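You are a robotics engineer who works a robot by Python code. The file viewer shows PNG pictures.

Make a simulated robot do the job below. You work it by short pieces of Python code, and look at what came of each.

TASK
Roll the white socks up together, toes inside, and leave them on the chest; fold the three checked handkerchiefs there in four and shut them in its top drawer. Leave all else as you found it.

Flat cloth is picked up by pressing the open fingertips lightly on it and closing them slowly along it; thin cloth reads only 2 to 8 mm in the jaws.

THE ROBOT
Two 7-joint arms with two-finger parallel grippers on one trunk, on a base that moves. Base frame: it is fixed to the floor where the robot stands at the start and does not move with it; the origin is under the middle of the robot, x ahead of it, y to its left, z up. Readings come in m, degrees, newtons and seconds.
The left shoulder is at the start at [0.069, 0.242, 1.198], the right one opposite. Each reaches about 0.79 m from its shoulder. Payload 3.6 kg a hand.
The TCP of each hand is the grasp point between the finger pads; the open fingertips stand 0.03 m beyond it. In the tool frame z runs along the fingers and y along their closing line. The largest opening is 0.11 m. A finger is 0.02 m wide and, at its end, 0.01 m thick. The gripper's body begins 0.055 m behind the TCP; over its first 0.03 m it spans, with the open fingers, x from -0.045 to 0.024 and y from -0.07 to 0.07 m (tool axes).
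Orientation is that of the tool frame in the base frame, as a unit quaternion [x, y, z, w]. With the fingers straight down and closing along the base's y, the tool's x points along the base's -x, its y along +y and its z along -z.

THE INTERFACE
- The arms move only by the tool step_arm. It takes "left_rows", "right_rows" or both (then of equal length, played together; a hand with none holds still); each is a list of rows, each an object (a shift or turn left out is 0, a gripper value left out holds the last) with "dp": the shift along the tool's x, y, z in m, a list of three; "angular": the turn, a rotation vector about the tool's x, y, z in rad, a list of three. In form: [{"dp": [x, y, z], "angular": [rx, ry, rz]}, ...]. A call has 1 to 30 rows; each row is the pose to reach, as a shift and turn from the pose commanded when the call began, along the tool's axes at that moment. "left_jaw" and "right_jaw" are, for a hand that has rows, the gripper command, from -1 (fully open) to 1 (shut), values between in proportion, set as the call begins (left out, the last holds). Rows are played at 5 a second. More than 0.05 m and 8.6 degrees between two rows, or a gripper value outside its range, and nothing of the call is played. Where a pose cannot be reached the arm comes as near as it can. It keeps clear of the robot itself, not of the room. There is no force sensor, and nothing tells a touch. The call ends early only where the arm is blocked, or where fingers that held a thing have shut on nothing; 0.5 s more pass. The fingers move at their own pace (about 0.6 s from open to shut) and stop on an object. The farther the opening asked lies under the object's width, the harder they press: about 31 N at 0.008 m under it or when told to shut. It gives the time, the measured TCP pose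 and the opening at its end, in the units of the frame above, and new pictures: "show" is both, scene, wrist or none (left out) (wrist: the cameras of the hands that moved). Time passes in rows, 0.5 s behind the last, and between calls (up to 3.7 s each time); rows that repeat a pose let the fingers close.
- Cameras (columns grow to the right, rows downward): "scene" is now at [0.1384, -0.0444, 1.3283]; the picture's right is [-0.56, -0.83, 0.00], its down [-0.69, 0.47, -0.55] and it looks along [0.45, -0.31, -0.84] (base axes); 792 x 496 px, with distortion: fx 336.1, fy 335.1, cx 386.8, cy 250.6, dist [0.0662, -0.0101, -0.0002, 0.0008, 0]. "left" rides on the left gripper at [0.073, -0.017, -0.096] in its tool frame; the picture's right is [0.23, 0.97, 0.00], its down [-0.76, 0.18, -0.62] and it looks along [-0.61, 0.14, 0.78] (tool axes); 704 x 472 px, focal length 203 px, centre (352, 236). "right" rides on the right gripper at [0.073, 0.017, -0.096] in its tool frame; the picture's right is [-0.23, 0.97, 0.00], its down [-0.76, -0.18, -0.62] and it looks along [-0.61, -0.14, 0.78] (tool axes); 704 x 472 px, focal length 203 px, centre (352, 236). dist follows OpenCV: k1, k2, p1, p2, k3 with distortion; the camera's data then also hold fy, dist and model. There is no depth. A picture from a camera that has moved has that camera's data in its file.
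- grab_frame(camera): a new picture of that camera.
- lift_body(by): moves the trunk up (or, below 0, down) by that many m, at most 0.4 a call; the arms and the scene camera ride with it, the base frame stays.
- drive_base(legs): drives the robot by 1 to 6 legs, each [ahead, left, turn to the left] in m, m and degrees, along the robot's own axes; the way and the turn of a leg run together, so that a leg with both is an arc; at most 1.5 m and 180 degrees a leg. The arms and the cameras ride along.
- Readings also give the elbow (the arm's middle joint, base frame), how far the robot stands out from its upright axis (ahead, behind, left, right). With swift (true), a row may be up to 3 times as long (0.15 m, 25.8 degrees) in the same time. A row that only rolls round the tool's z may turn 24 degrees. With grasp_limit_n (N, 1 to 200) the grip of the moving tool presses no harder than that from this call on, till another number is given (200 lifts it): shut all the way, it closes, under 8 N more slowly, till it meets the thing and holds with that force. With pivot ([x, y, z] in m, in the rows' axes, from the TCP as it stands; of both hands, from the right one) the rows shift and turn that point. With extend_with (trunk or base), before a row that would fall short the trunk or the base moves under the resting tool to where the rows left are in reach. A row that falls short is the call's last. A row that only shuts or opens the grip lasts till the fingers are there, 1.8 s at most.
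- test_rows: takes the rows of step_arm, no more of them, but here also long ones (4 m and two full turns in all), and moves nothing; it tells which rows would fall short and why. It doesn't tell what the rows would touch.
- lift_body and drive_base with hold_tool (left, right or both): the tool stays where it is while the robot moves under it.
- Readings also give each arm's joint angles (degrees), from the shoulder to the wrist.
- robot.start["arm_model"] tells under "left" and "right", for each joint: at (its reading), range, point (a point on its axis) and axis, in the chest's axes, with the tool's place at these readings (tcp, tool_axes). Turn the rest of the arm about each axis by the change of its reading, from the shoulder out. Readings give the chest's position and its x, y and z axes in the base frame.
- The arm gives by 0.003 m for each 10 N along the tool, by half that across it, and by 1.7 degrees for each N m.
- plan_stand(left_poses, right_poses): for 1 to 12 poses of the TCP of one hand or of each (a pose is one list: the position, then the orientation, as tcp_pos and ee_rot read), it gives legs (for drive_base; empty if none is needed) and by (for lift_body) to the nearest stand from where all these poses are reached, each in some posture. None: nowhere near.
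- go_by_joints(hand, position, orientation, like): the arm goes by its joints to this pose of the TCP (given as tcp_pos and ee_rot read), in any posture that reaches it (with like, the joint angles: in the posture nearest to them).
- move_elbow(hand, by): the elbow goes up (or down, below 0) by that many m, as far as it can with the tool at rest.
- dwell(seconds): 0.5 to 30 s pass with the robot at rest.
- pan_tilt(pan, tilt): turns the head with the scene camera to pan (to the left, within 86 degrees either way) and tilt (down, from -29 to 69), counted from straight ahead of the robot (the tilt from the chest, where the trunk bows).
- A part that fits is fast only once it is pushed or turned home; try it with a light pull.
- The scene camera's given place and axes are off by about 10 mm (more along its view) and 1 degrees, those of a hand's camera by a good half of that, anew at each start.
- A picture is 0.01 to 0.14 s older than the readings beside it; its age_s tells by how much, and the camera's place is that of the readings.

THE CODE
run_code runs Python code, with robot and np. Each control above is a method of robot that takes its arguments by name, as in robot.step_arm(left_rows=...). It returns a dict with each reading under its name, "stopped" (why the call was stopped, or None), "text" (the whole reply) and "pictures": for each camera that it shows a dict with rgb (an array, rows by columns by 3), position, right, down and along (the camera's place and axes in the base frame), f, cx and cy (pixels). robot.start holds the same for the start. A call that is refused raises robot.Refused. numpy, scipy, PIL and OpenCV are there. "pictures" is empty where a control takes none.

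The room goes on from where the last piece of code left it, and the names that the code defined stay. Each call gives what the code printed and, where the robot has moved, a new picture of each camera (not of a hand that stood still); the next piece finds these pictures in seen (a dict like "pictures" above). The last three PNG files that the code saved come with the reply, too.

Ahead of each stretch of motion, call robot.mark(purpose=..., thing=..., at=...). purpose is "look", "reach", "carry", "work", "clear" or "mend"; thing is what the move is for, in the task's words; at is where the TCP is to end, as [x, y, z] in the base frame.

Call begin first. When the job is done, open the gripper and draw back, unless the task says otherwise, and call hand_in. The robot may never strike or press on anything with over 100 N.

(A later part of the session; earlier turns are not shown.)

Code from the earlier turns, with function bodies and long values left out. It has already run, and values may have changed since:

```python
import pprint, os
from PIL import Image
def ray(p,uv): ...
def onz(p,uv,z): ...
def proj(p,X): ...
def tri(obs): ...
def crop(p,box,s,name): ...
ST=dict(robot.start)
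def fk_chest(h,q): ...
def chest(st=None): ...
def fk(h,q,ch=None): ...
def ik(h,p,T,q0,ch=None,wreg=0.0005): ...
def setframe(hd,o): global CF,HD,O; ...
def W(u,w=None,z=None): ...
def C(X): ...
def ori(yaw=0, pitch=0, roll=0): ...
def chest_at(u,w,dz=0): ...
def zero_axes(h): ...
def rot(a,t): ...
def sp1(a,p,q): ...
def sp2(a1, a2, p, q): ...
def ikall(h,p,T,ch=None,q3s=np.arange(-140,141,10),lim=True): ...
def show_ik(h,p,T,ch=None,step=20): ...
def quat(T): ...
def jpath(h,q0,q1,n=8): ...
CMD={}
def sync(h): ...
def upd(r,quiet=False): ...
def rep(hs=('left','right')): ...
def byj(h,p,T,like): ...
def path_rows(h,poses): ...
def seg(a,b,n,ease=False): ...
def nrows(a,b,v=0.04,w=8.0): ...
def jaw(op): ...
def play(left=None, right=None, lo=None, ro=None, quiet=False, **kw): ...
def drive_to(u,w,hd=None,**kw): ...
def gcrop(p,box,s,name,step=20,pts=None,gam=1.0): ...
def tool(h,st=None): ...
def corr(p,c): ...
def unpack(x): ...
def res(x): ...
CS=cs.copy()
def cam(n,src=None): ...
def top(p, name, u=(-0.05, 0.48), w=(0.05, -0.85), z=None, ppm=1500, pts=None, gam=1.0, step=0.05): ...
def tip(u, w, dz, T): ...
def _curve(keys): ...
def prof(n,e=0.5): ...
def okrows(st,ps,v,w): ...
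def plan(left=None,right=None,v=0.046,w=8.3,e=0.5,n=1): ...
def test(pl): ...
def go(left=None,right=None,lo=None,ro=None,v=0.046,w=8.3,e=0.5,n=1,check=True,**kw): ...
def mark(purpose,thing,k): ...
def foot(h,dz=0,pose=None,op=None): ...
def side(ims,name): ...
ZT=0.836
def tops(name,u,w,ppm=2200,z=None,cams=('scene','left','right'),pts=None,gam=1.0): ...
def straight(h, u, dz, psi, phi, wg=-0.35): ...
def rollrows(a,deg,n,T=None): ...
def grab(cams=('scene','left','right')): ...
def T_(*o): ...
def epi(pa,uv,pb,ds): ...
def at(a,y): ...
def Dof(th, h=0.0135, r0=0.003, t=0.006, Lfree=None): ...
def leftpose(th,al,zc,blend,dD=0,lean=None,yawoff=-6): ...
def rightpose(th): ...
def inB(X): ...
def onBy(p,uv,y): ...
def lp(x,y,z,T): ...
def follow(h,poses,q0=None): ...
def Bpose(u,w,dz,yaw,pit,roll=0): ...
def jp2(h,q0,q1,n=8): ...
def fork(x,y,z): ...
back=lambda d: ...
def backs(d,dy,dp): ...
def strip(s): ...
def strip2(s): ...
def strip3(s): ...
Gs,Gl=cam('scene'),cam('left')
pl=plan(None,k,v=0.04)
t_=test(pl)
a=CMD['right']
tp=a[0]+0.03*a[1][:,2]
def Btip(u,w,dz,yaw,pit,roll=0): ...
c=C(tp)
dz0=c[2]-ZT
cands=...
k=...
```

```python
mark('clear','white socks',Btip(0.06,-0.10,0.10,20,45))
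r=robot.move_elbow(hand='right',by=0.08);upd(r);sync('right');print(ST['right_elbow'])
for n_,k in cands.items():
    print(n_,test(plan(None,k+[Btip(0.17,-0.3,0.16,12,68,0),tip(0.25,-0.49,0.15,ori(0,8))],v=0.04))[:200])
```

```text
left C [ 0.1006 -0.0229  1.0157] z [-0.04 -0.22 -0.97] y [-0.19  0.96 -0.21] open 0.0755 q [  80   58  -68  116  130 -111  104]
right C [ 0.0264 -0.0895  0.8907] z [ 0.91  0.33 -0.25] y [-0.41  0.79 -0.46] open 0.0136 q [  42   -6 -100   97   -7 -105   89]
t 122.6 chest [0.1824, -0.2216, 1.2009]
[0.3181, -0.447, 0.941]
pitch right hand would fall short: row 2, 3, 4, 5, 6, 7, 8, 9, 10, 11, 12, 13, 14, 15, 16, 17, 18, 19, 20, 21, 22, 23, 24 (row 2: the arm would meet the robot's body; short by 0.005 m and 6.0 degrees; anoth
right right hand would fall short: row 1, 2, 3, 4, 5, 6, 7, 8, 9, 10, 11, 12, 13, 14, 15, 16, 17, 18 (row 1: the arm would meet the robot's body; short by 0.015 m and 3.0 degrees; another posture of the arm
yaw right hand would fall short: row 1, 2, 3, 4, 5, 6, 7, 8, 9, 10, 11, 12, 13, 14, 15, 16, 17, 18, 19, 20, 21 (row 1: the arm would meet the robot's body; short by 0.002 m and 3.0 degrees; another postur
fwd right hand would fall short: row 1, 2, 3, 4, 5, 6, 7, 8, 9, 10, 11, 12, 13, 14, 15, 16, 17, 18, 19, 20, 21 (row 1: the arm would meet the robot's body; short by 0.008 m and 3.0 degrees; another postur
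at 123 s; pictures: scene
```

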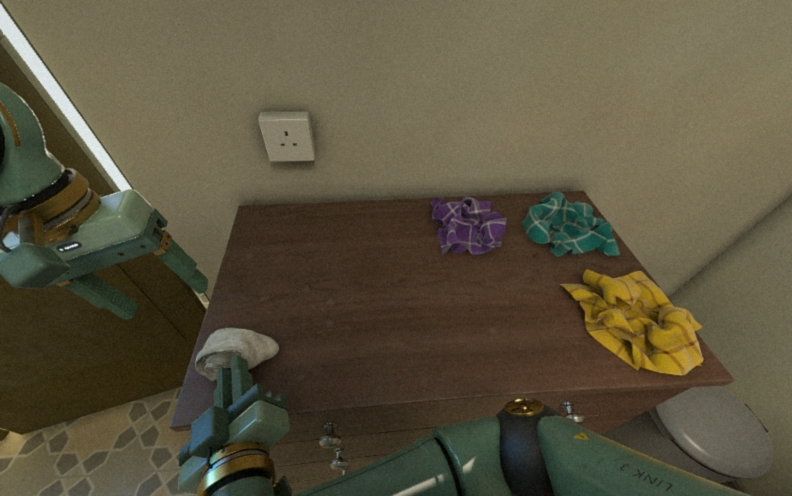

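```python
r=robot.lift_body(by=0.06);upd(r);print(r['text'][-420:])
for h in('left','right'): sync(h)
c=C(CMD['right'][0]+0.03*CMD['right'][1][:,2]);dz0=c[2]-ZT;print(c)
k=[Btip(c[0]+0.04,c[1]-0.01,dz0+0.01,20,24,-24),Btip(0.16,-0.2,0.15,16,50,-8),Btip(0.21,-0.36,0.16,8,72,0),tip(0.25,-0.49,0.15,ori(0,8))]
pl=plan(None,k,v=0.044);t_=test(pl);print(len(pl['right']),t_)
if t_.startswith('every'):
    mark('reach','purple handkerchief',k[-1]); play(None,pl['right'],ro=0.05)
```

```text
left C [ 0.101  -0.023   1.0738] z [-0.04 -0.22 -0.97] y [-0.19  0.96 -0.21] open 0.0755 q [  88   57  -81  112  129 -103   98]
right C [ 0.0272 -0.0892  0.9498] z [ 0.91  0.33 -0.26] y [-0.41  0.79 -0.46] open 0.0136 q [  42   -5 -100   95   -6 -103   90]
t 124.0 chest [0.1673, -0.2174, 1.2607]
96]
right_opening: 0.0136
right_joint angles: [41.7, -5.3, -99.6, 95.3, -5.7, -103.0, 89.8]
right_elbow: [0.3118, -0.446, 1.0088]
trunk travel left (down, up): [-0.374, 0.389]
robot x, y, heading: [0.1375, -0.2106, -14.7]
stands out: [0.49, 0.3, 0.56, 0.3]
chest position: [0.1673, -0.2174, 1.2607]
chest axes: [[0.963, -0.2539, -0.0902], [0.2549, 0.967, -0.0003], [0.0873, -0.0227, 0.9959]]
head pan, tilt: [-5.1, 47.9]
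[ 0.0545 -0.0794  0.9421]
16 every row is in reach
right err [ 0.0004 -0.0003 -0.0013] deg 0.2
right C [ 0.2462 -0.4903  1.0144] z [ 0.14  0.   -0.99] y [-0.  1.  0.] open 0.0496 q [  56   22  -31   81   93 -141   81]
t 127.7 chest [0.1668, -0.2177, 1.2605]
at 128 s; pictures: scene, right, left
```

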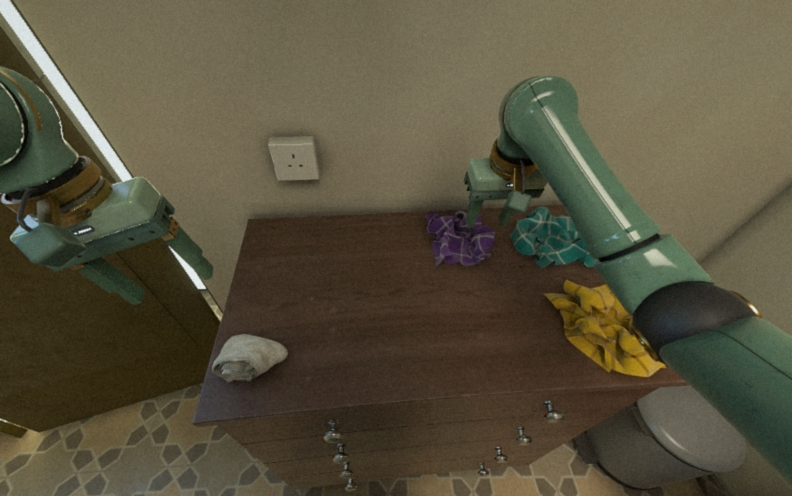

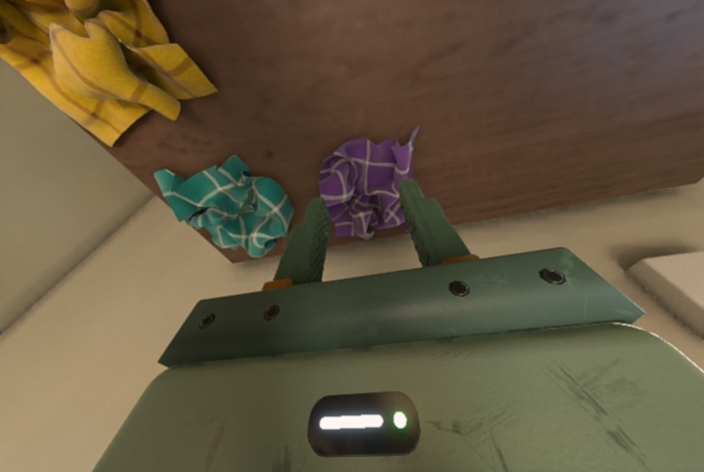

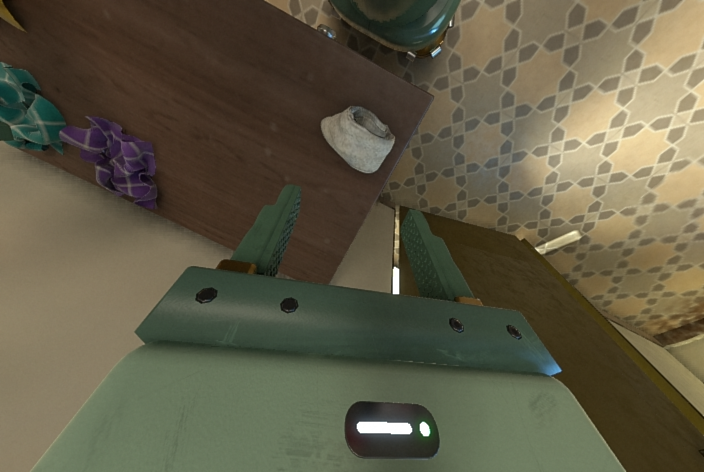

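```python
side([Image.fromarray(seen['scene']['rgb']).crop((195,315,305,400)).resize((770,595),Image.BICUBIC),Image.fromarray(seen['left']['rgb']).crop((305,95,415,180)).resize((770,595),Image.BICUBIC)],'a.png')
gcrop(seen['right'],(300,115,440,250),8,'b.png',gam=0.7,step=10)
gcrop(seen['scene'],(415,195,510,280),9,'c.png',gam=0.7,step=10)
```

```text
at 128 s; pictures: a.png, b.png, c.png
```

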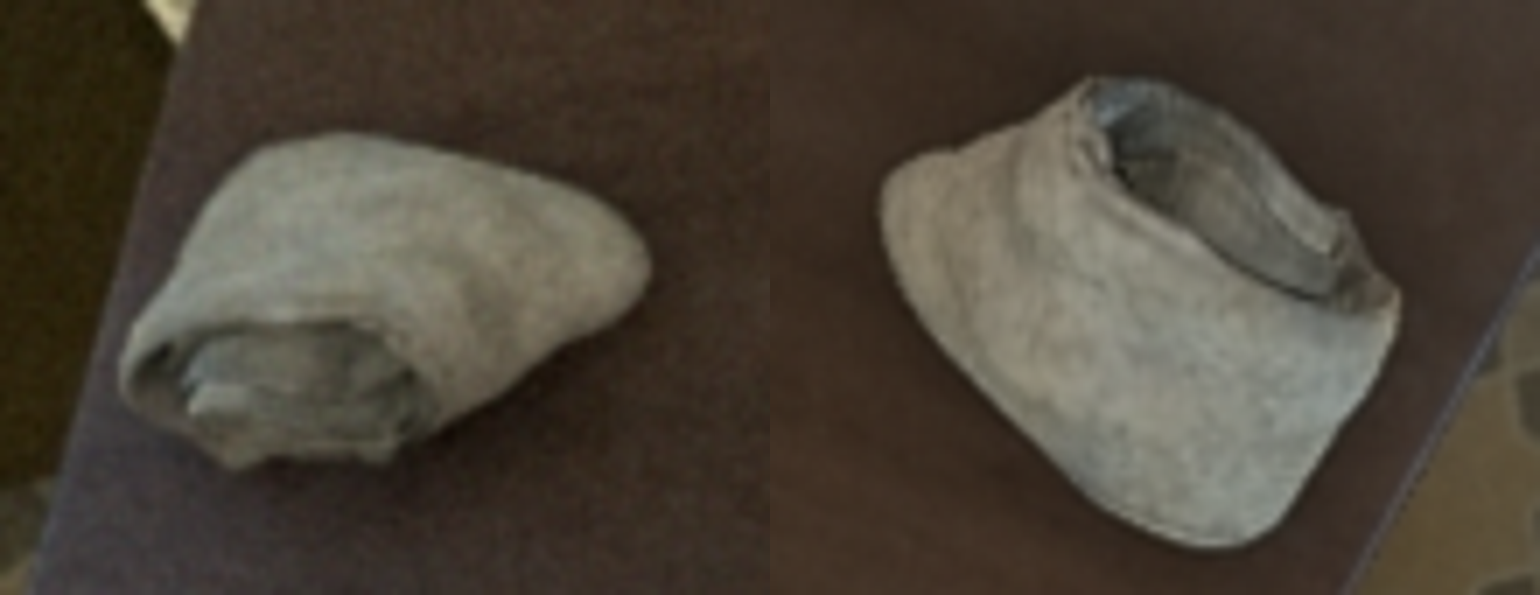

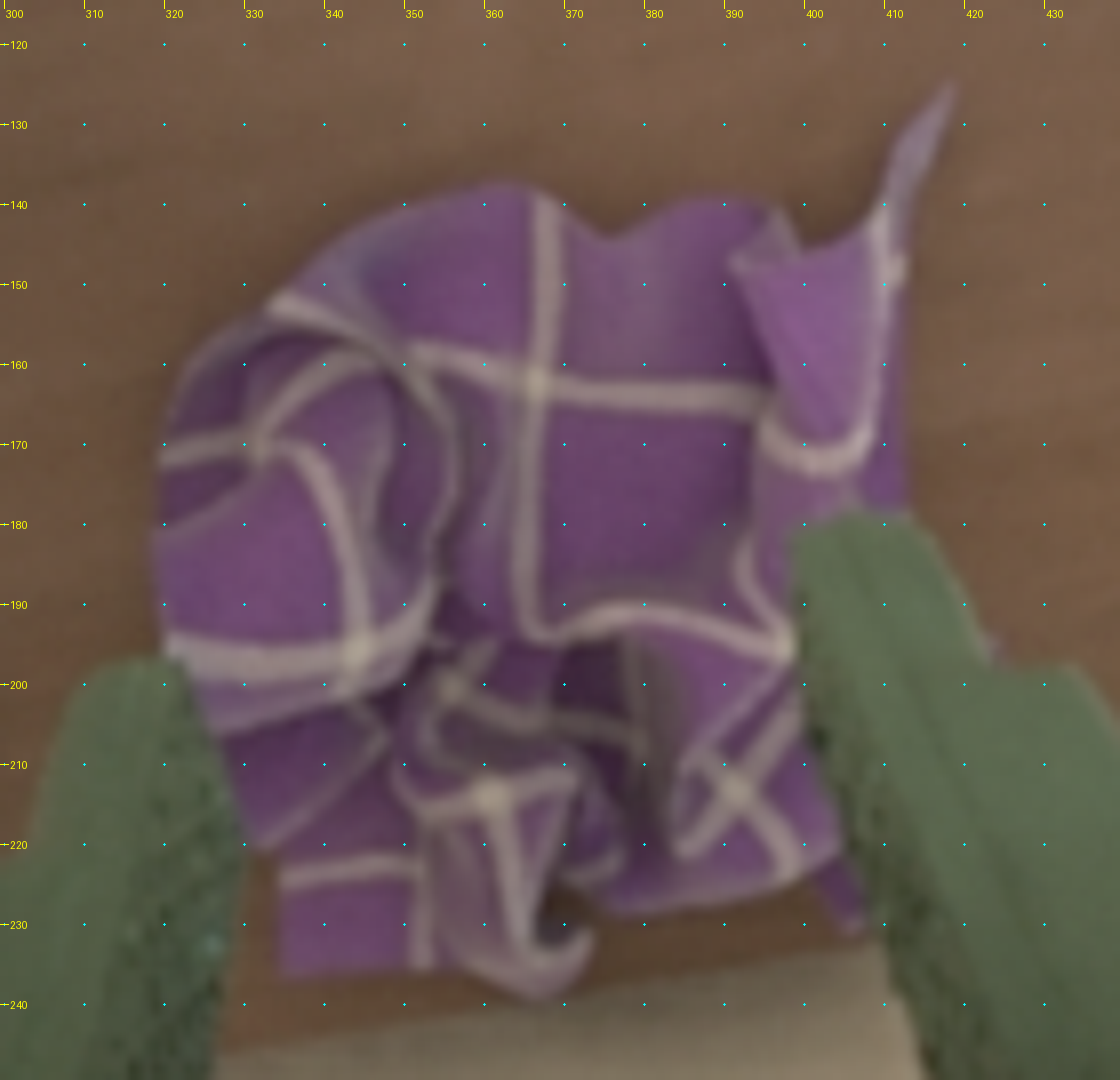

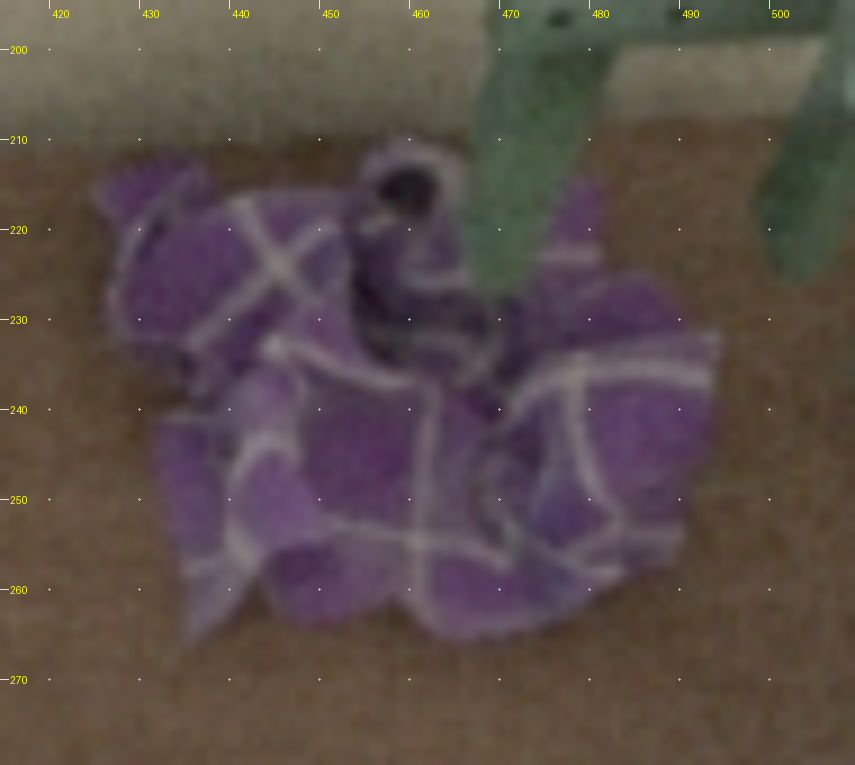

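```python
Gs,Gr,Gl=cam('scene'),cam('right'),cam('left')
def T_(*o):
    X,e=tri(list(o)); print('C',C(X).round(4),[x.tolist() for x in e]); return C(X)
T_((Gr,(366.5,162)),(Gs,(461.5,254.5)))
T_((Gr,(366,194)),(Gs,(462,237.5)))
T_((Gr,(367,139)),(Gs,(461.5,263)))
T_((Gr,(418.5,124.5)),(Gs,(436,266)))
T_((Gr,(409.5,142)),(Gs,(443.5,258)))
T_((Gr,(411.5,149)),(Gs,(434.5,258)))
T_((Gr,(334.5,236.5)),(Gs,(480.5,214)))
T_((Gr,(360.5,214)),(Gs,(468,225.5)))
T_((Gr,(391.5,213)),(Gs,(445.5,224)))
T_((Gr,(344,196)),(Gs,(478.5,236)))
print(C(onz(Gr,[(232,263),(704,181)],ZT)))
Lp=corr({k:v for k,v in json.load(open('pics/001_left.json')).items()},CS[1]) if False else None
print(sorted(os.listdir('pics'))[-12:])
```

```text
C [ 0.2956 -0.4847  0.839 ] [[-1.3, -1.2], [-0.7, -0.8]]
C [ 0.3358 -0.4933  0.852 ] [[-1.1, -1.5], [-0.6, -1.0]]
C [ 0.2664 -0.478   0.8429] [[-0.3, -0.3], [-0.2, -0.2]]
C [ 0.2603 -0.4194  0.8481] [[-1.5, -1.8], [-0.8, -1.0]]
C [ 0.2689 -0.4341  0.8648] [[-2.2, -2.8], [-1.1, -1.5]]
C [ 0.2936 -0.4244  0.835 ] [[-1.2, -1.5], [-0.6, -0.9]]
C [ 0.4277 -0.5667  0.8352] [[-0.4, -0.8], [-0.2, -0.7]]
C [ 0.3482 -0.5052  0.8778] [[-1.1, -1.9], [-0.5, -1.3]]
C [ 0.3687 -0.4609  0.8654] [[-0.6, -1.6], [-0.3, -1.1]]
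C [ 0.3181 -0.5216  0.8723] [[-1.3, -1.3], [-0.7, -0.8]]
[[ 0.4529 -0.7982  0.836 ]
 [ 0.4535  0.0215  0.836 ]]
['155_left.json', '155_left.png', '155_right.json', '155_right.png', '155_scene.json', '155_scene.png', '159_left.json', '159_left.png', '159_right.json', '159_right.png', '159_scene.json', '159_scene.png']
at 128 s; pictures: none, as the robot has not moved
```

```python
import json,glob
def loadpic(f):
    d=json.load(open(f+'.json')); p_={k:(np.array(v) if isinstance(v,list) else v) for k,v in d.items()}; p_['rgb']=np.array(Image.open(f+'.png').convert('RGB')); return p_
fs=sorted(glob.glob('pics/*_left.json'));print(open(fs[-1]).read())
for f in fs:
    d=json.load(open(f)); print(f[5:8],C(d['position']).round(2),end='; ')
```

```text
{"position": [0.5418, -0.0882, 1.1778], "right": [-0.1656, 0.9686, -0.1855], "down": [0.8279, 0.2388, 0.5075], "along": [0.5358, -0.0696, -0.8415], "f": 202.8, "cx": 352.0, "cy": 236.0, "age_s": 0.12}
000 [-0.23 -0.07  1.03]; 001 [-0.23 -0.07  1.03]; 003 [-0.27  0.26  1.13]; 005 [-0.27  0.26  1.12]; 007 [-0.27  0.26  1.12]; 010 [-0.01  0.02  1.12]; 012 [-0.01  0.02  1.12]; 015 [ 0.26 -0.1   0.97]; 018 [ 0.26 -0.1   0.95]; 020 [ 0.26 -0.1   0.95]; 023 [ 0.1  -0.16  1.03]; 026 [ 0.05 -0.14  0.97]; 030 [ 0.05 -0.12  1.01]; 033 [ 0.05 -0.15  0.97]; 036 [ 0.05 -0.15  0.97]; 038 [ 0.05 -0.15  0.97]; 040 [ 0.05 -0.15  0.97]; 043 [ 0.05 -0.15  0.97]; 046 [ 0.16 -0.34  1.31]; 048 [ 0.16 -0.33  1.31]; 052 [ 0.18 -0.29  1.28]; 055 [ 0.13 -0.34  1.25]; 058 [ 0.13 -0.35  1.24]; 060 [ 0.13 -0.35  1.24]; 063 [ 0.1  -0.36  1.21]; 066 [ 0.08 -0.37  1.15]; 069 [ 0.03 -0.34  1.05]; 072 [ 0.04 -0.26  1.11]; 076 [ 0.16 -0.41  1.04]; 079 [ 0.16 -0.42  1.04]; 080 [ 0.16 -0.42  1.04]; 084 [ 0.16 -0.42  1.04]; 086 [ 0.16 -0.42  1.04]; 088 [ 0.16 -0.42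  1.04]; 094 [ 0.16 -0.42  1.04]; 098 [ 0.12 -0.08  1.17]; 100 [ 0.12 -0.08  1.17]; 103 [ 0.12 -0.08  1.17]; 105 [ 0.12 -0.08  1.17]; 109 [ 0.12 -0.08  1.17]; 113 [ 0.12 -0.08  1.17]; 115 [-0.03 -0.05  1.04]; 119 [-0.04 -0.07  1.  ]; 126 [-0.04 -0.07  1.  ]; 129 [-0.02 -0.06  1.  ]; 131 [-0.01 -0.06  1.  ]; 133 [-0.01 -0.06  1.  ]; 136 [ 0.01 -0.05  1.01]; 138 [ 0.01 -0.05  1.01]; 142 [ 0.04 -0.03  1.12]; 144 [ 0.04 -0.03  1.12]; 149 [ 0.04 -0.03  1.12]; 155 [ 0.04 -0.03  1.12]; 159 [ 0.04 -0.03  1.18];
at 128 s; pictures: none, as the robot has not moved
```

```python
Lo=corr(loadpic('pics/094_left'),CS[1])
gcrop(Lo,(35,65,275,285),5,'a.png',gam=0.7,step=20)
T_((Gr,(418.5,124.5)),(Gs,(436,266)),(Lo,(260.5,228.5)))
T_((Gr,(334.5,236.5)),(Gs,(480.5,214)),(Lo,(49,135)))
top(Lo,'b.png',(0.22,0.47),(-0.38,-0.63),z=0.85,ppm=4000,gam=0.7)
```

```text
C [ 0.2611 -0.4188  0.8483] [[-0.9, -1.1], [-1.1, -1.3], [1.1, -1.7]]
C [ 0.4271 -0.5661  0.8362] [[-0.2, -0.7], [-0.2, -0.8], [0.7, -0.6]]
at 128 s; pictures: a.png, b.png
```

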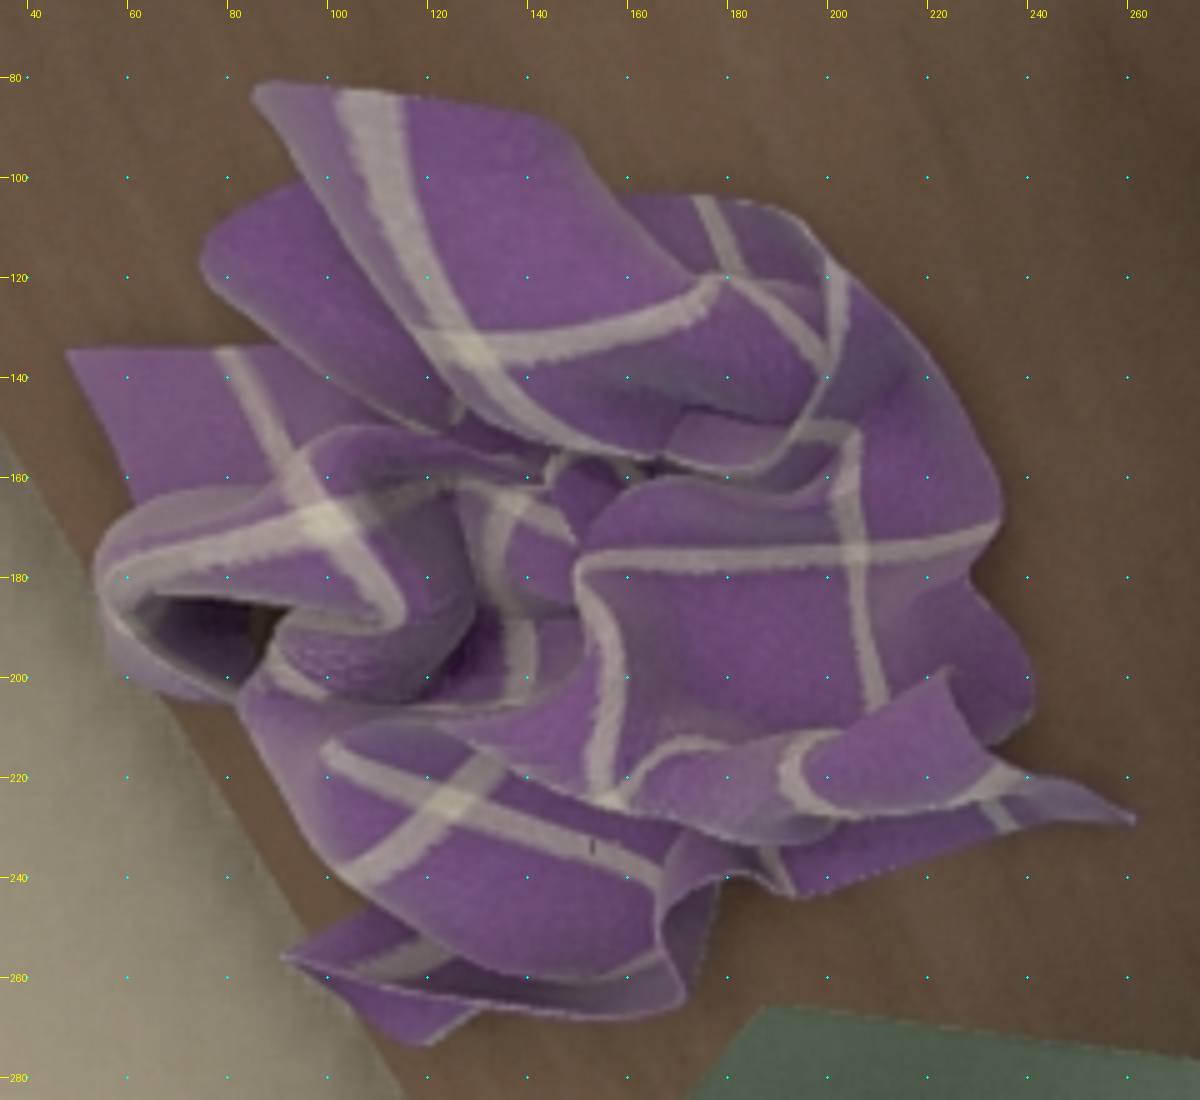

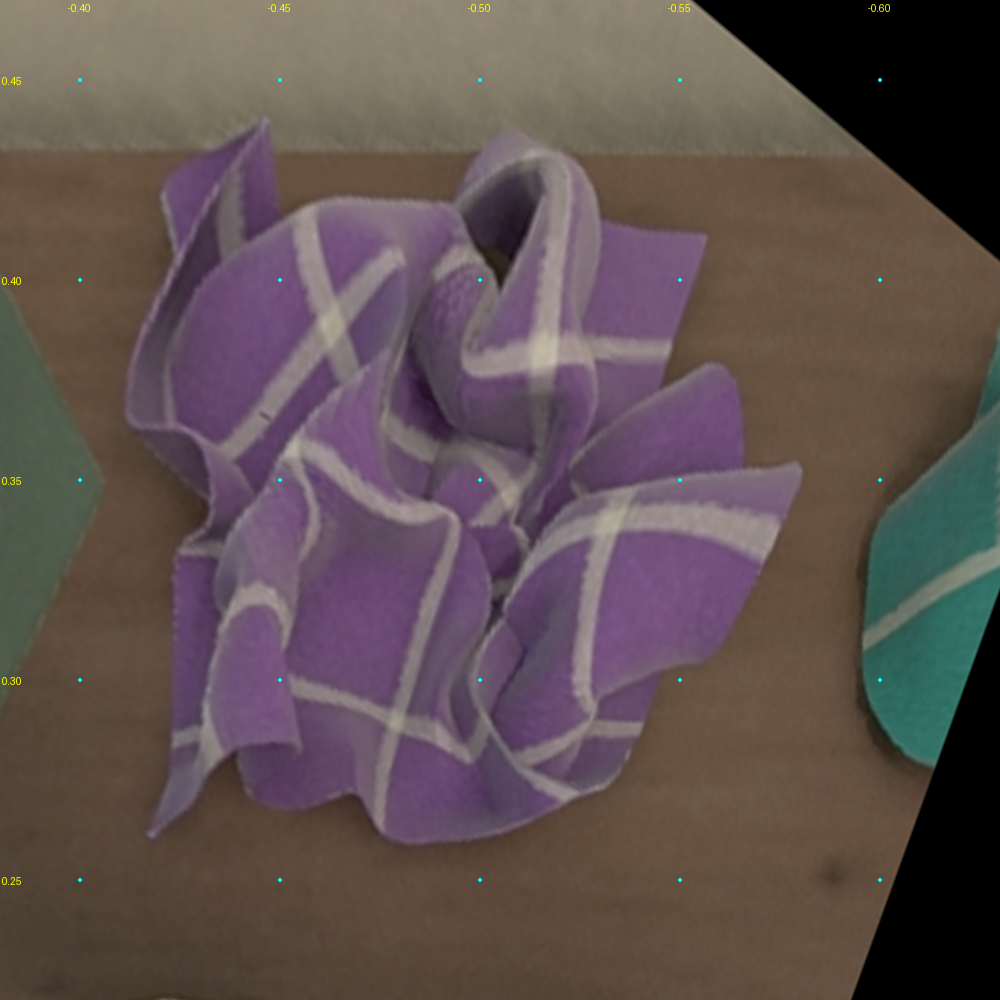

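```python
TG=ori(-18,25); g=tip(0.270,-0.425,0.0095,TG)
pre=(g[0]-0.045*TG[:,2],TG)
mark('reach','purple handkerchief',g)
go(None,[(g[0]-0.09*TG[:,2]+[0,0,0.01],TG),pre],ro=0.024,v=0.035,e=0.8)
```

```text
right err [ 0.0006  0.0002 -0.0003] deg 0.3
right C [ 0.2405 -0.415   0.9132] z [ 0.4  -0.13 -0.91] y [0.3  0.95 0.  ] open 0.0237 q [  44   17  -43   86   52 -110   92]
t 129.4 chest [0.1664, -0.2176, 1.2612]
at 129 s; pictures: scene, right
```

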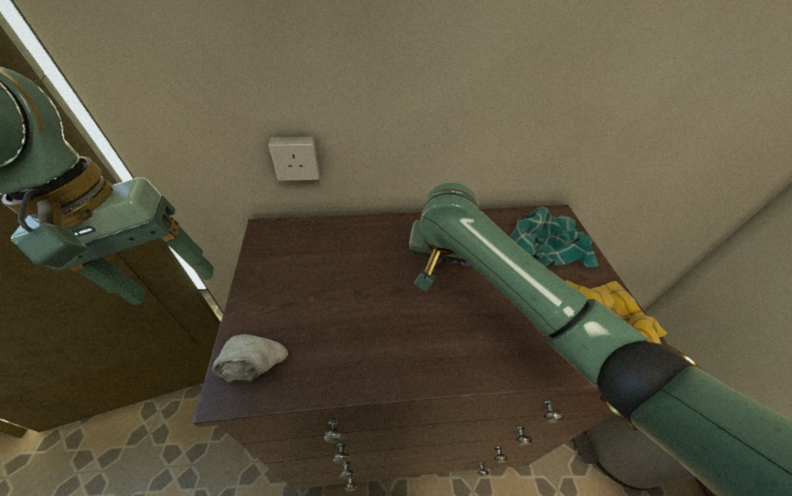

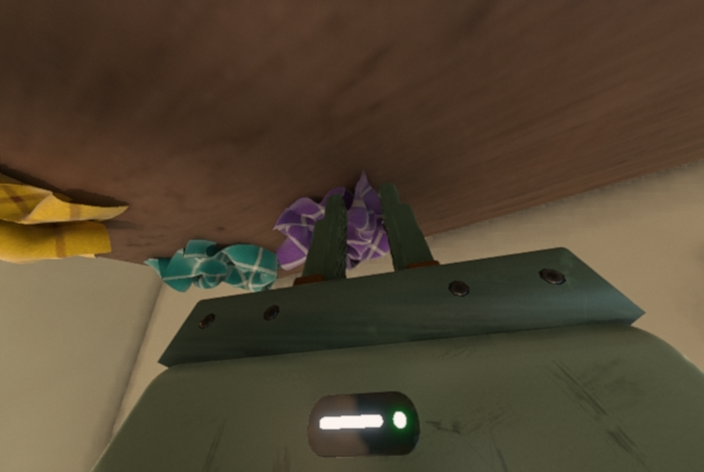

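```python
Hr=cam('right'); print(proj(Hr,W(0.2611,-0.4188,0.8483)))
gcrop(seen['right'],(310,150,420,260),8,'a.png',gam=0.7,step=10,pts=proj(Hr,[W(0.2611,-0.4188,0.8483)]+[g[0]+TG@[x,y,0.03] for x in(-0.01,0.01) for y in(-0.012,0.012)]))
```

```text
[[360.4488 168.3594]]
at 129 s; pictures: a.png
```

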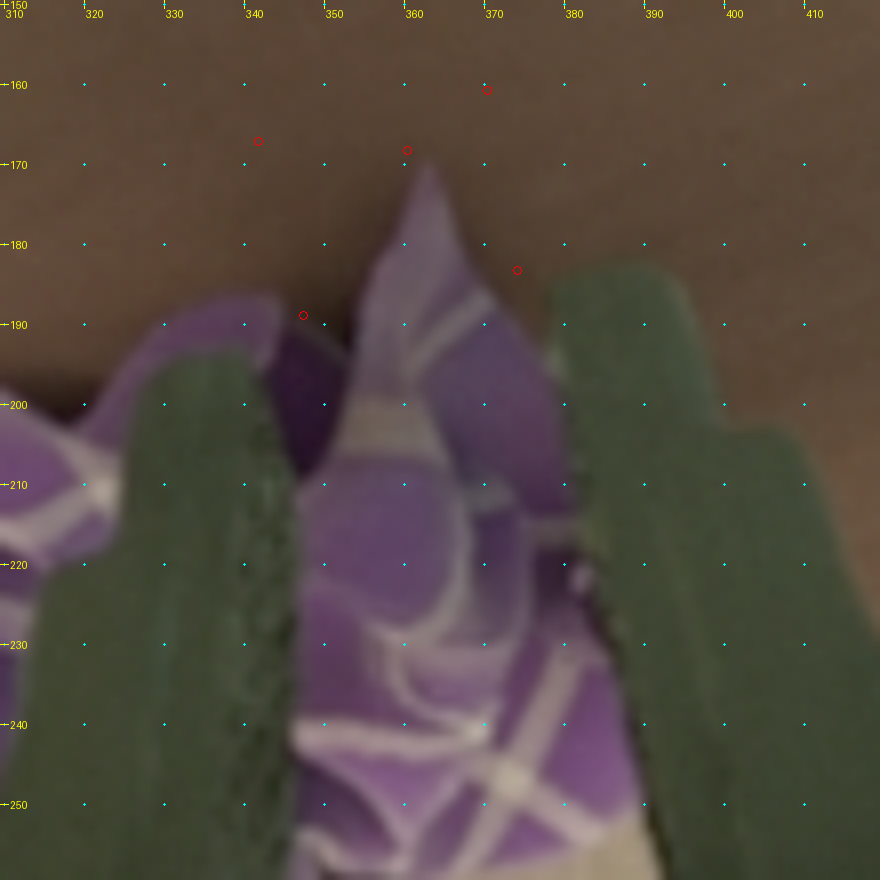

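```python
g=(g[0]+TG@[-0.003,0.002,0]+[0,0,-0.001],TG)
go(None,[g],v=0.02,e=0.8,quiet=True)
play(None,[g]*2,ro=0,grasp_limit_n=25)
```

```text
right err [0.0001 0.0015 0.0007] deg 0.5
right C [ 0.2613 -0.4185  0.8737] z [ 0.4  -0.12 -0.91] y [0.31 0.95 0.01] open 0.0 q [ 46  15 -46  74  47 -97  85]
t 131.9 chest [0.1662, -0.2169, 1.2613]
at 132 s; pictures: scene, right
```

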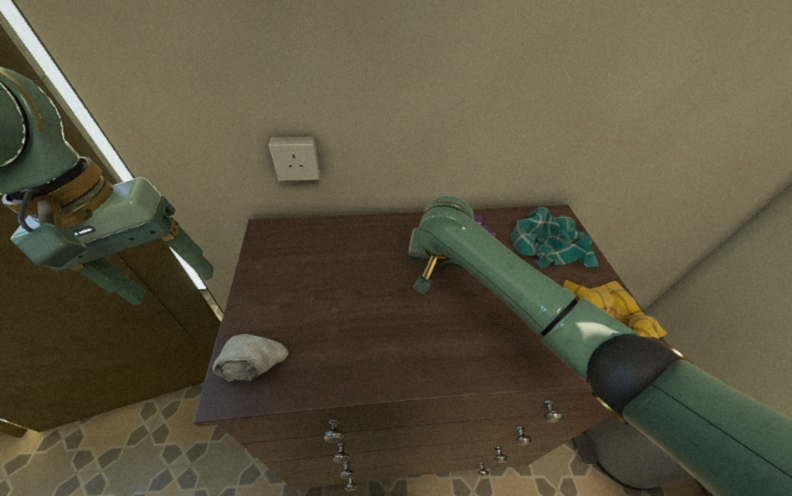

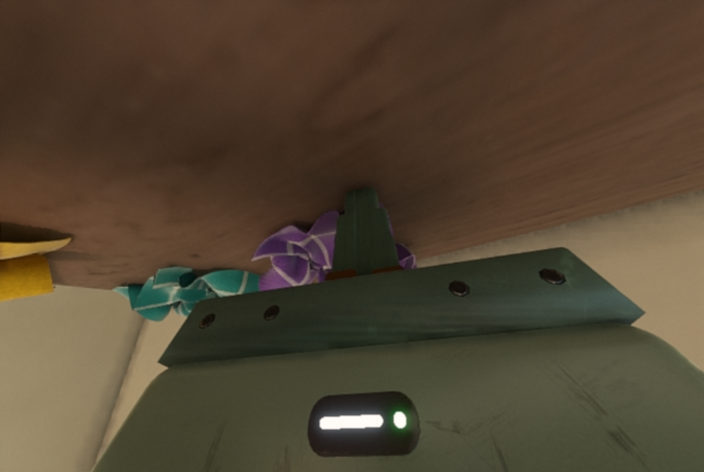

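```python
k=[tip(0.262,-0.42,0.08,ori(-5,25)),tip(0.235,-0.40,0.23,ori(35,25)),tip(0.20,-0.38,0.37,ori(65,28))]
mark('work','purple handkerchief',k[-1])
go(None,k,v=0.035)
```

```text
right err [ 0.0011 -0.0007 -0.0006] deg 0.4
right C [ 0.1951 -0.3934  1.2319] z [ 0.19  0.43 -0.88] y [-0.91  0.42  0.01] open 0.0 q [  80   29  -39   94  132 -134   41]
t 134.9 chest [0.167, -0.2176, 1.2601]
at 135 s; pictures: scene, right
```

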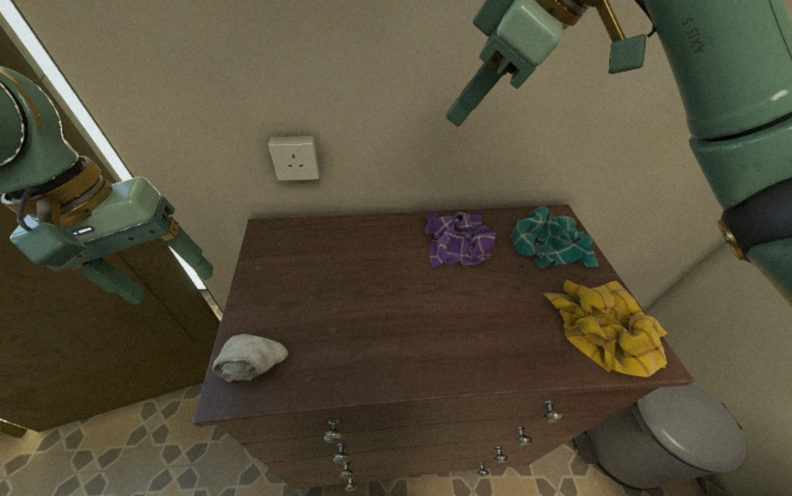

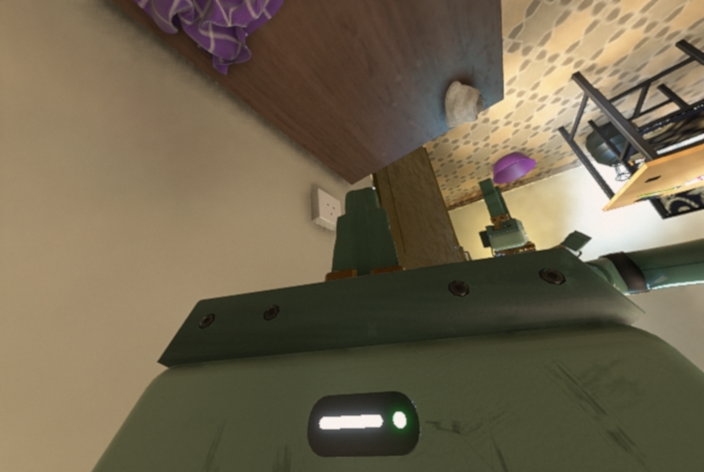

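```python
gcrop(seen['scene'],(415,195,510,280),9,'c.png',gam=0.7,step=10)
gcrop(seen['right'],(120,0,300,90),6,'b.png',gam=0.7,step=10)
fs=sorted(glob.glob('pics/*_right.json'));print(fs[-4:])
gcrop(loadpic(fs[-2][:-5]),(280,160,440,290),7,'a.png',gam=0.5,step=10)
```

```text
['pics/159_right.json', 'pics/162_right.json', 'pics/166_right.json', 'pics/169_right.json']
at 135 s; pictures: c.png, b.png, a.png
```

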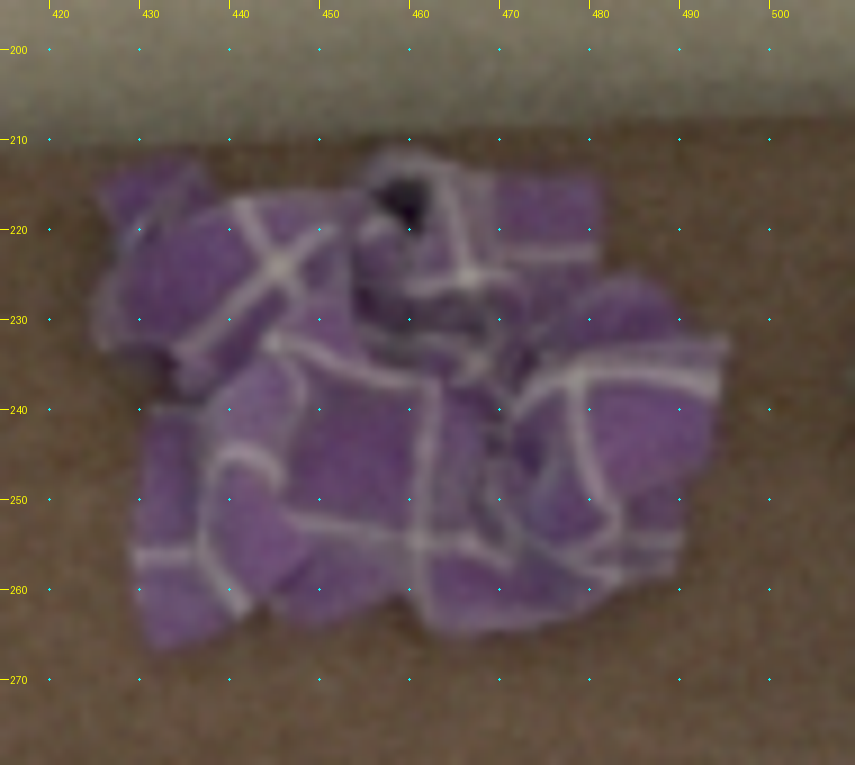

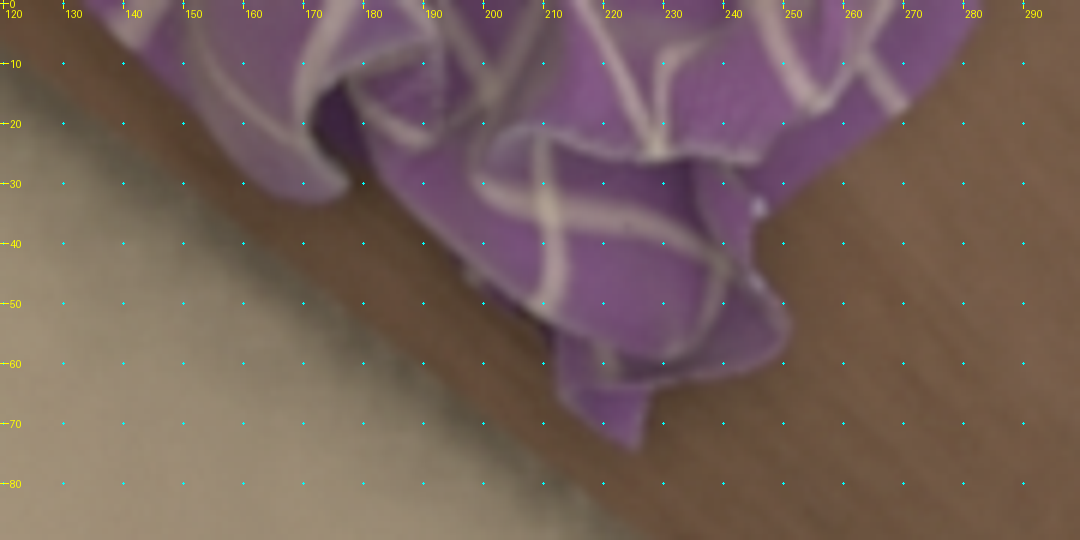

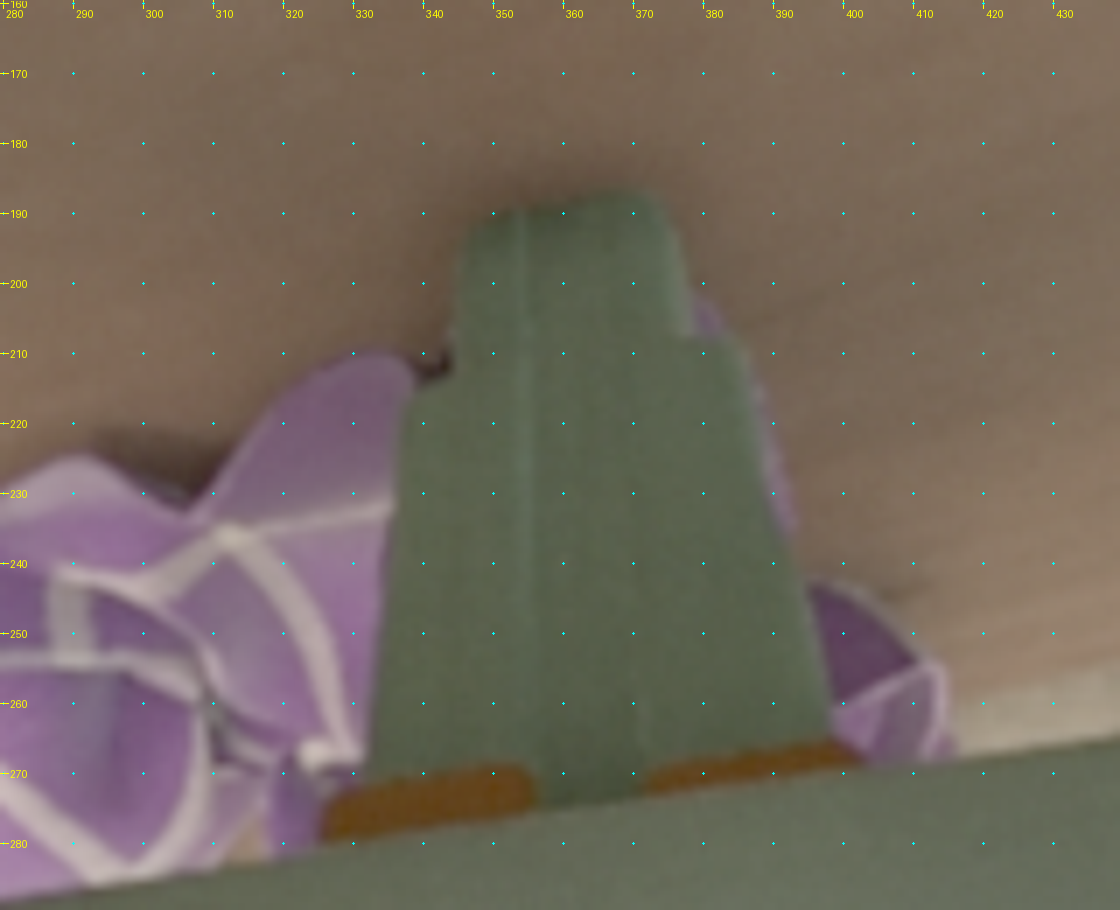

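```python
print(C(onz(cam('scene'),[(431,267),(429.5,256),(441,262.5),(437,256)],0.840)))
TG=ori(62,0)
k=[tip(0.25,-0.41,0.17,ori(62,8)),tip(0.272,-0.420,0.065,TG)]
mark('mend','purple handkerchief',tip(0.274,-0.42,0.004,TG))
go(None,k,ro=0.026,v=0.045,e=0.7)
```

```text
[[ 0.2621 -0.4114  0.84  ]
 [ 0.2931 -0.4137  0.84  ]
 [ 0.2729 -0.4353  0.84  ]
 [ 0.2919 -0.4302  0.84  ]]
right err [ 0.0004 -0.0002 -0.0011] deg 0.3
right C [ 0.2724 -0.4202  0.9299] z [ 0.  0. -1.] y [-0.89  0.47  0.  ] open 0.026 q [  63   10  -44   51   81 -118    3]
t 137.4 chest [0.1668, -0.2177, 1.2606]
at 137 s; pictures: scene, right
```

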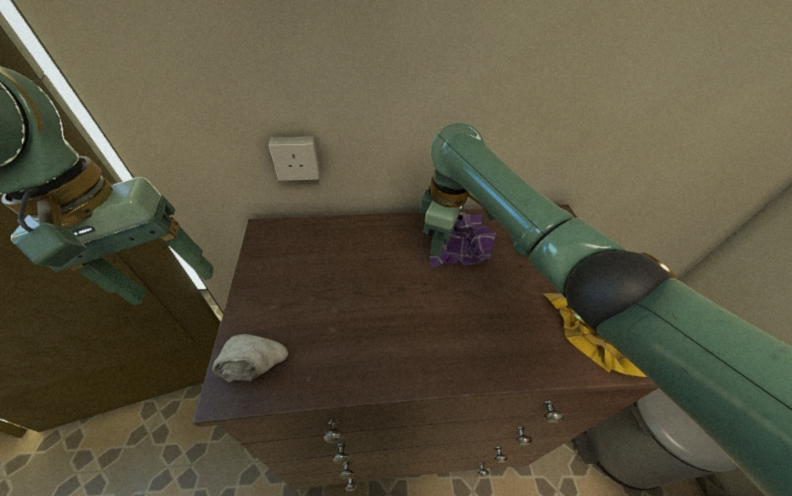

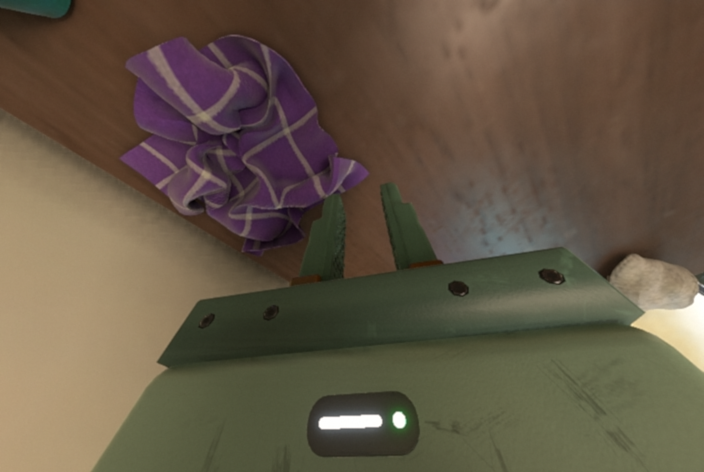

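```python
side([top(cam('right'),None,(0.23,0.36),(-0.37,-0.50),z=0.838,ppm=5500,pts=foot('right'),gam=0.7,step=0.02),Image.fromarray(seen['right']['rgb']).crop((280,130,390,230)).resize((770,700),Image.BICUBIC)],'a.png')
```

```text
at 137 s; pictures: a.png
```

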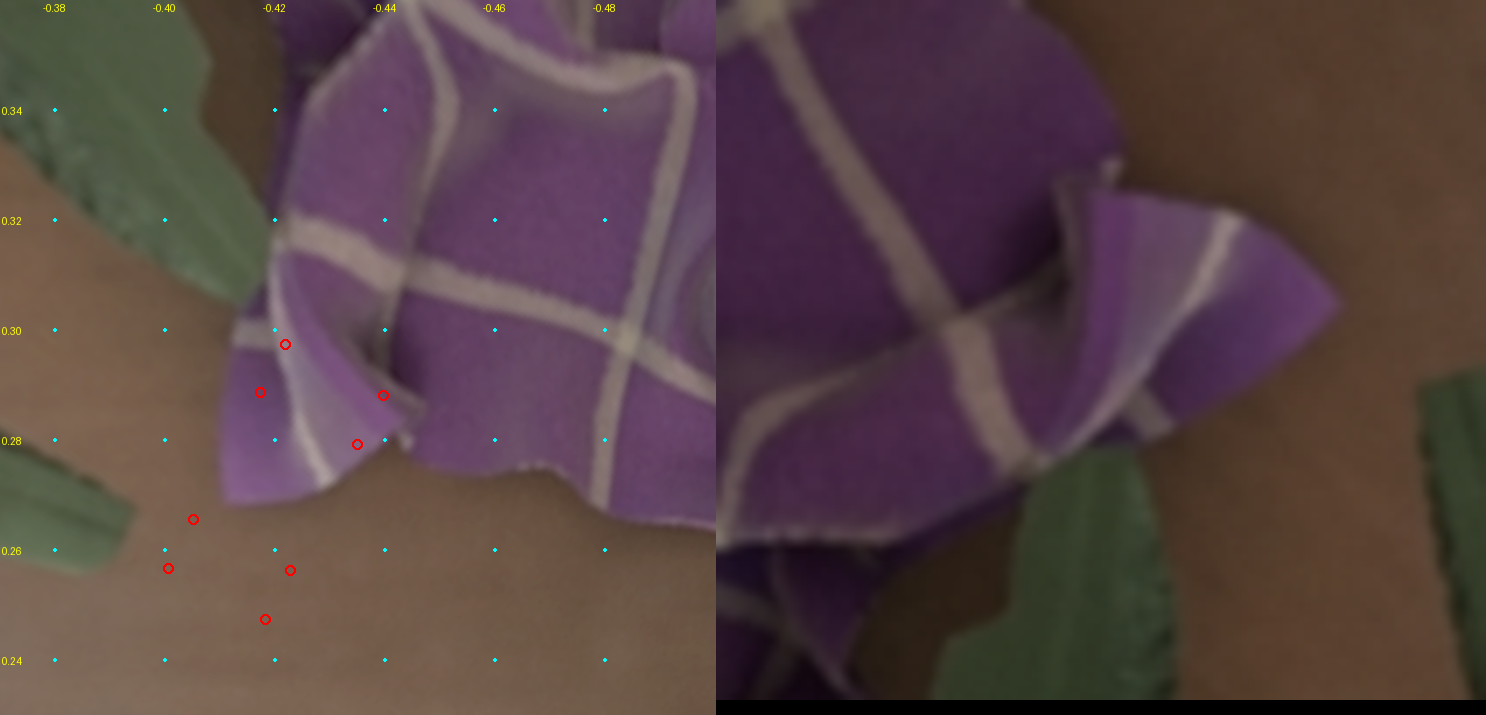

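```python
TG=ori(76,0)
g=tip(0.289,-0.423,0.003,TG)
go(None,[tip(0.288,-0.422,0.03,TG),g],v=0.02,e=0.8)
```

```text
right err [0.0012 0.001  0.0049] deg 0.4
right C [ 0.2902 -0.422   0.8739] z [ 0.01  0.   -1.  ] y [-0.97  0.24 -0.01] open 0.0255 q [ 69   1 -48  23  71 -95 -32]
t 138.9 chest [0.1653, -0.2168, 1.2611]
at 139 s; pictures: scene, right
```

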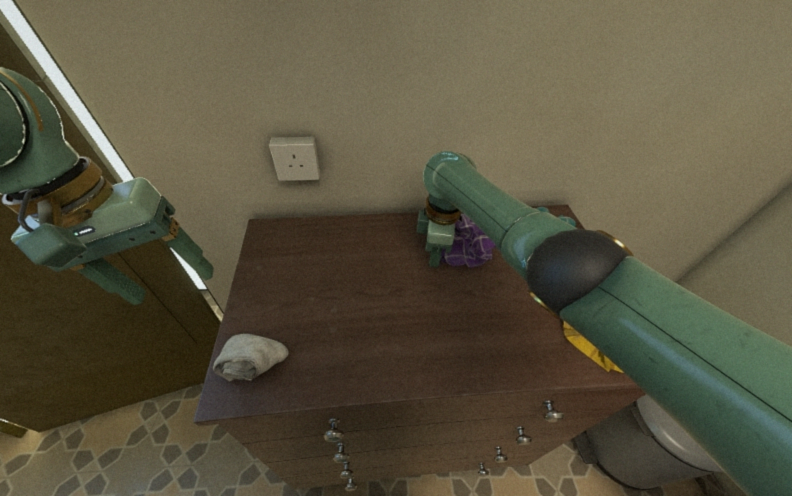

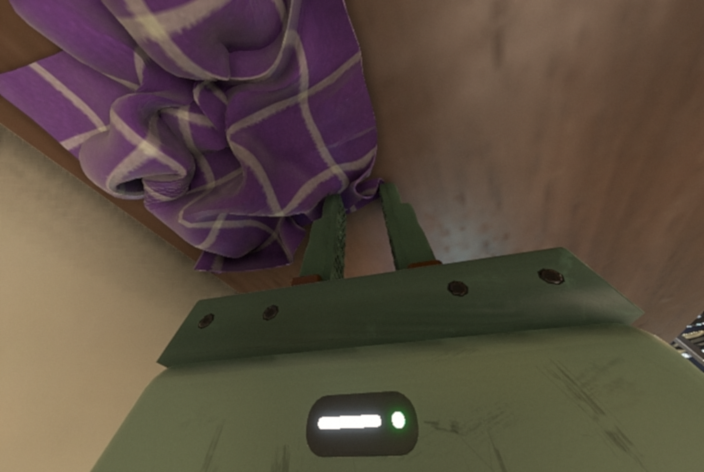

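```python
gcrop(seen['right'],(290,140,430,260),8,'a.png',gam=0.6,step=10)
```

```text
at 139 s; pictures: a.png
```

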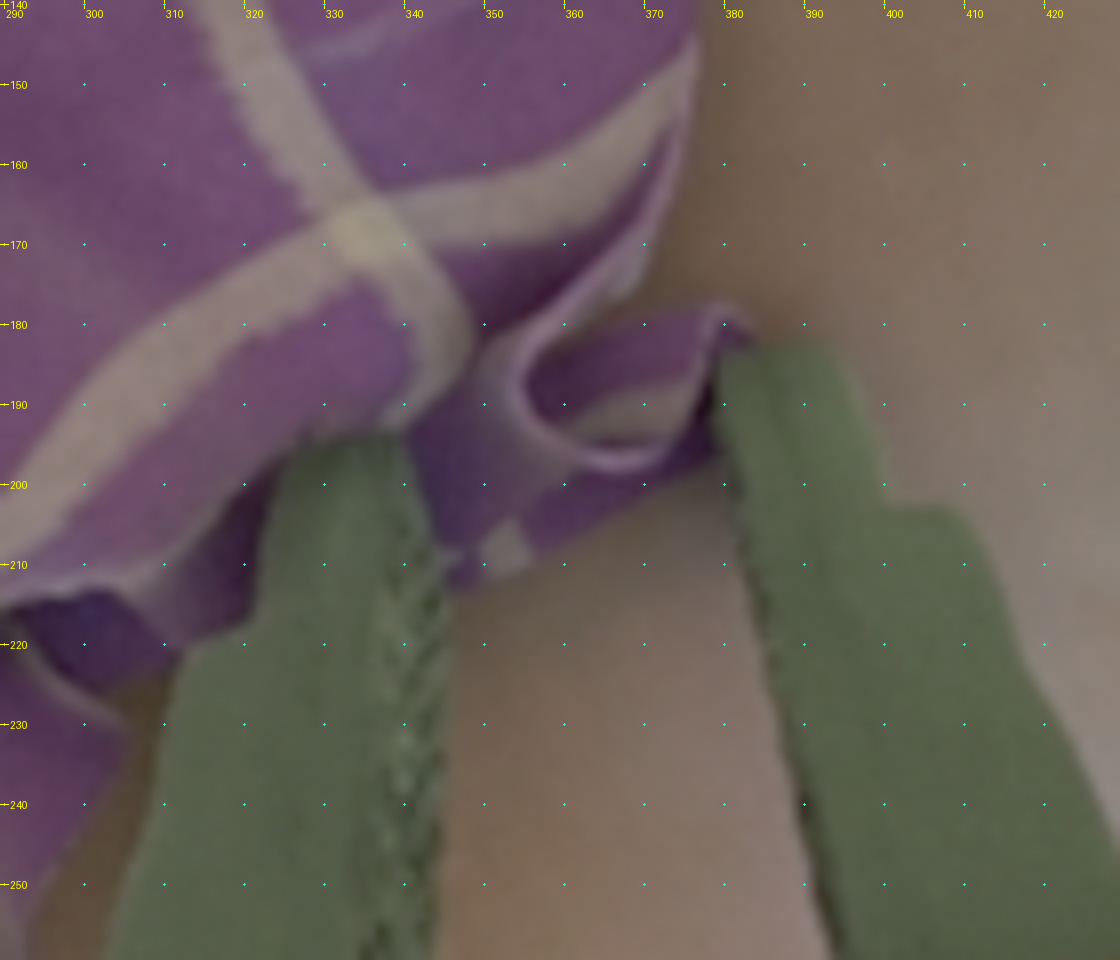

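```python
g=tip(0.289,-0.423,0.0058,TG)
play(None,[g]*4,ro=0,grasp_limit_n=12)
```

```text
right err [0.002  0.0011 0.0027] deg 0.5
right C [ 0.291  -0.4219  0.8745] z [ 0.  0. -1.] y [-0.97  0.24 -0.  ] open 0.0018 q [ 69   1 -47  22  71 -95 -33]
t 140.2 chest [0.1662, -0.217, 1.2607]
at 140 s; pictures: scene, right
```

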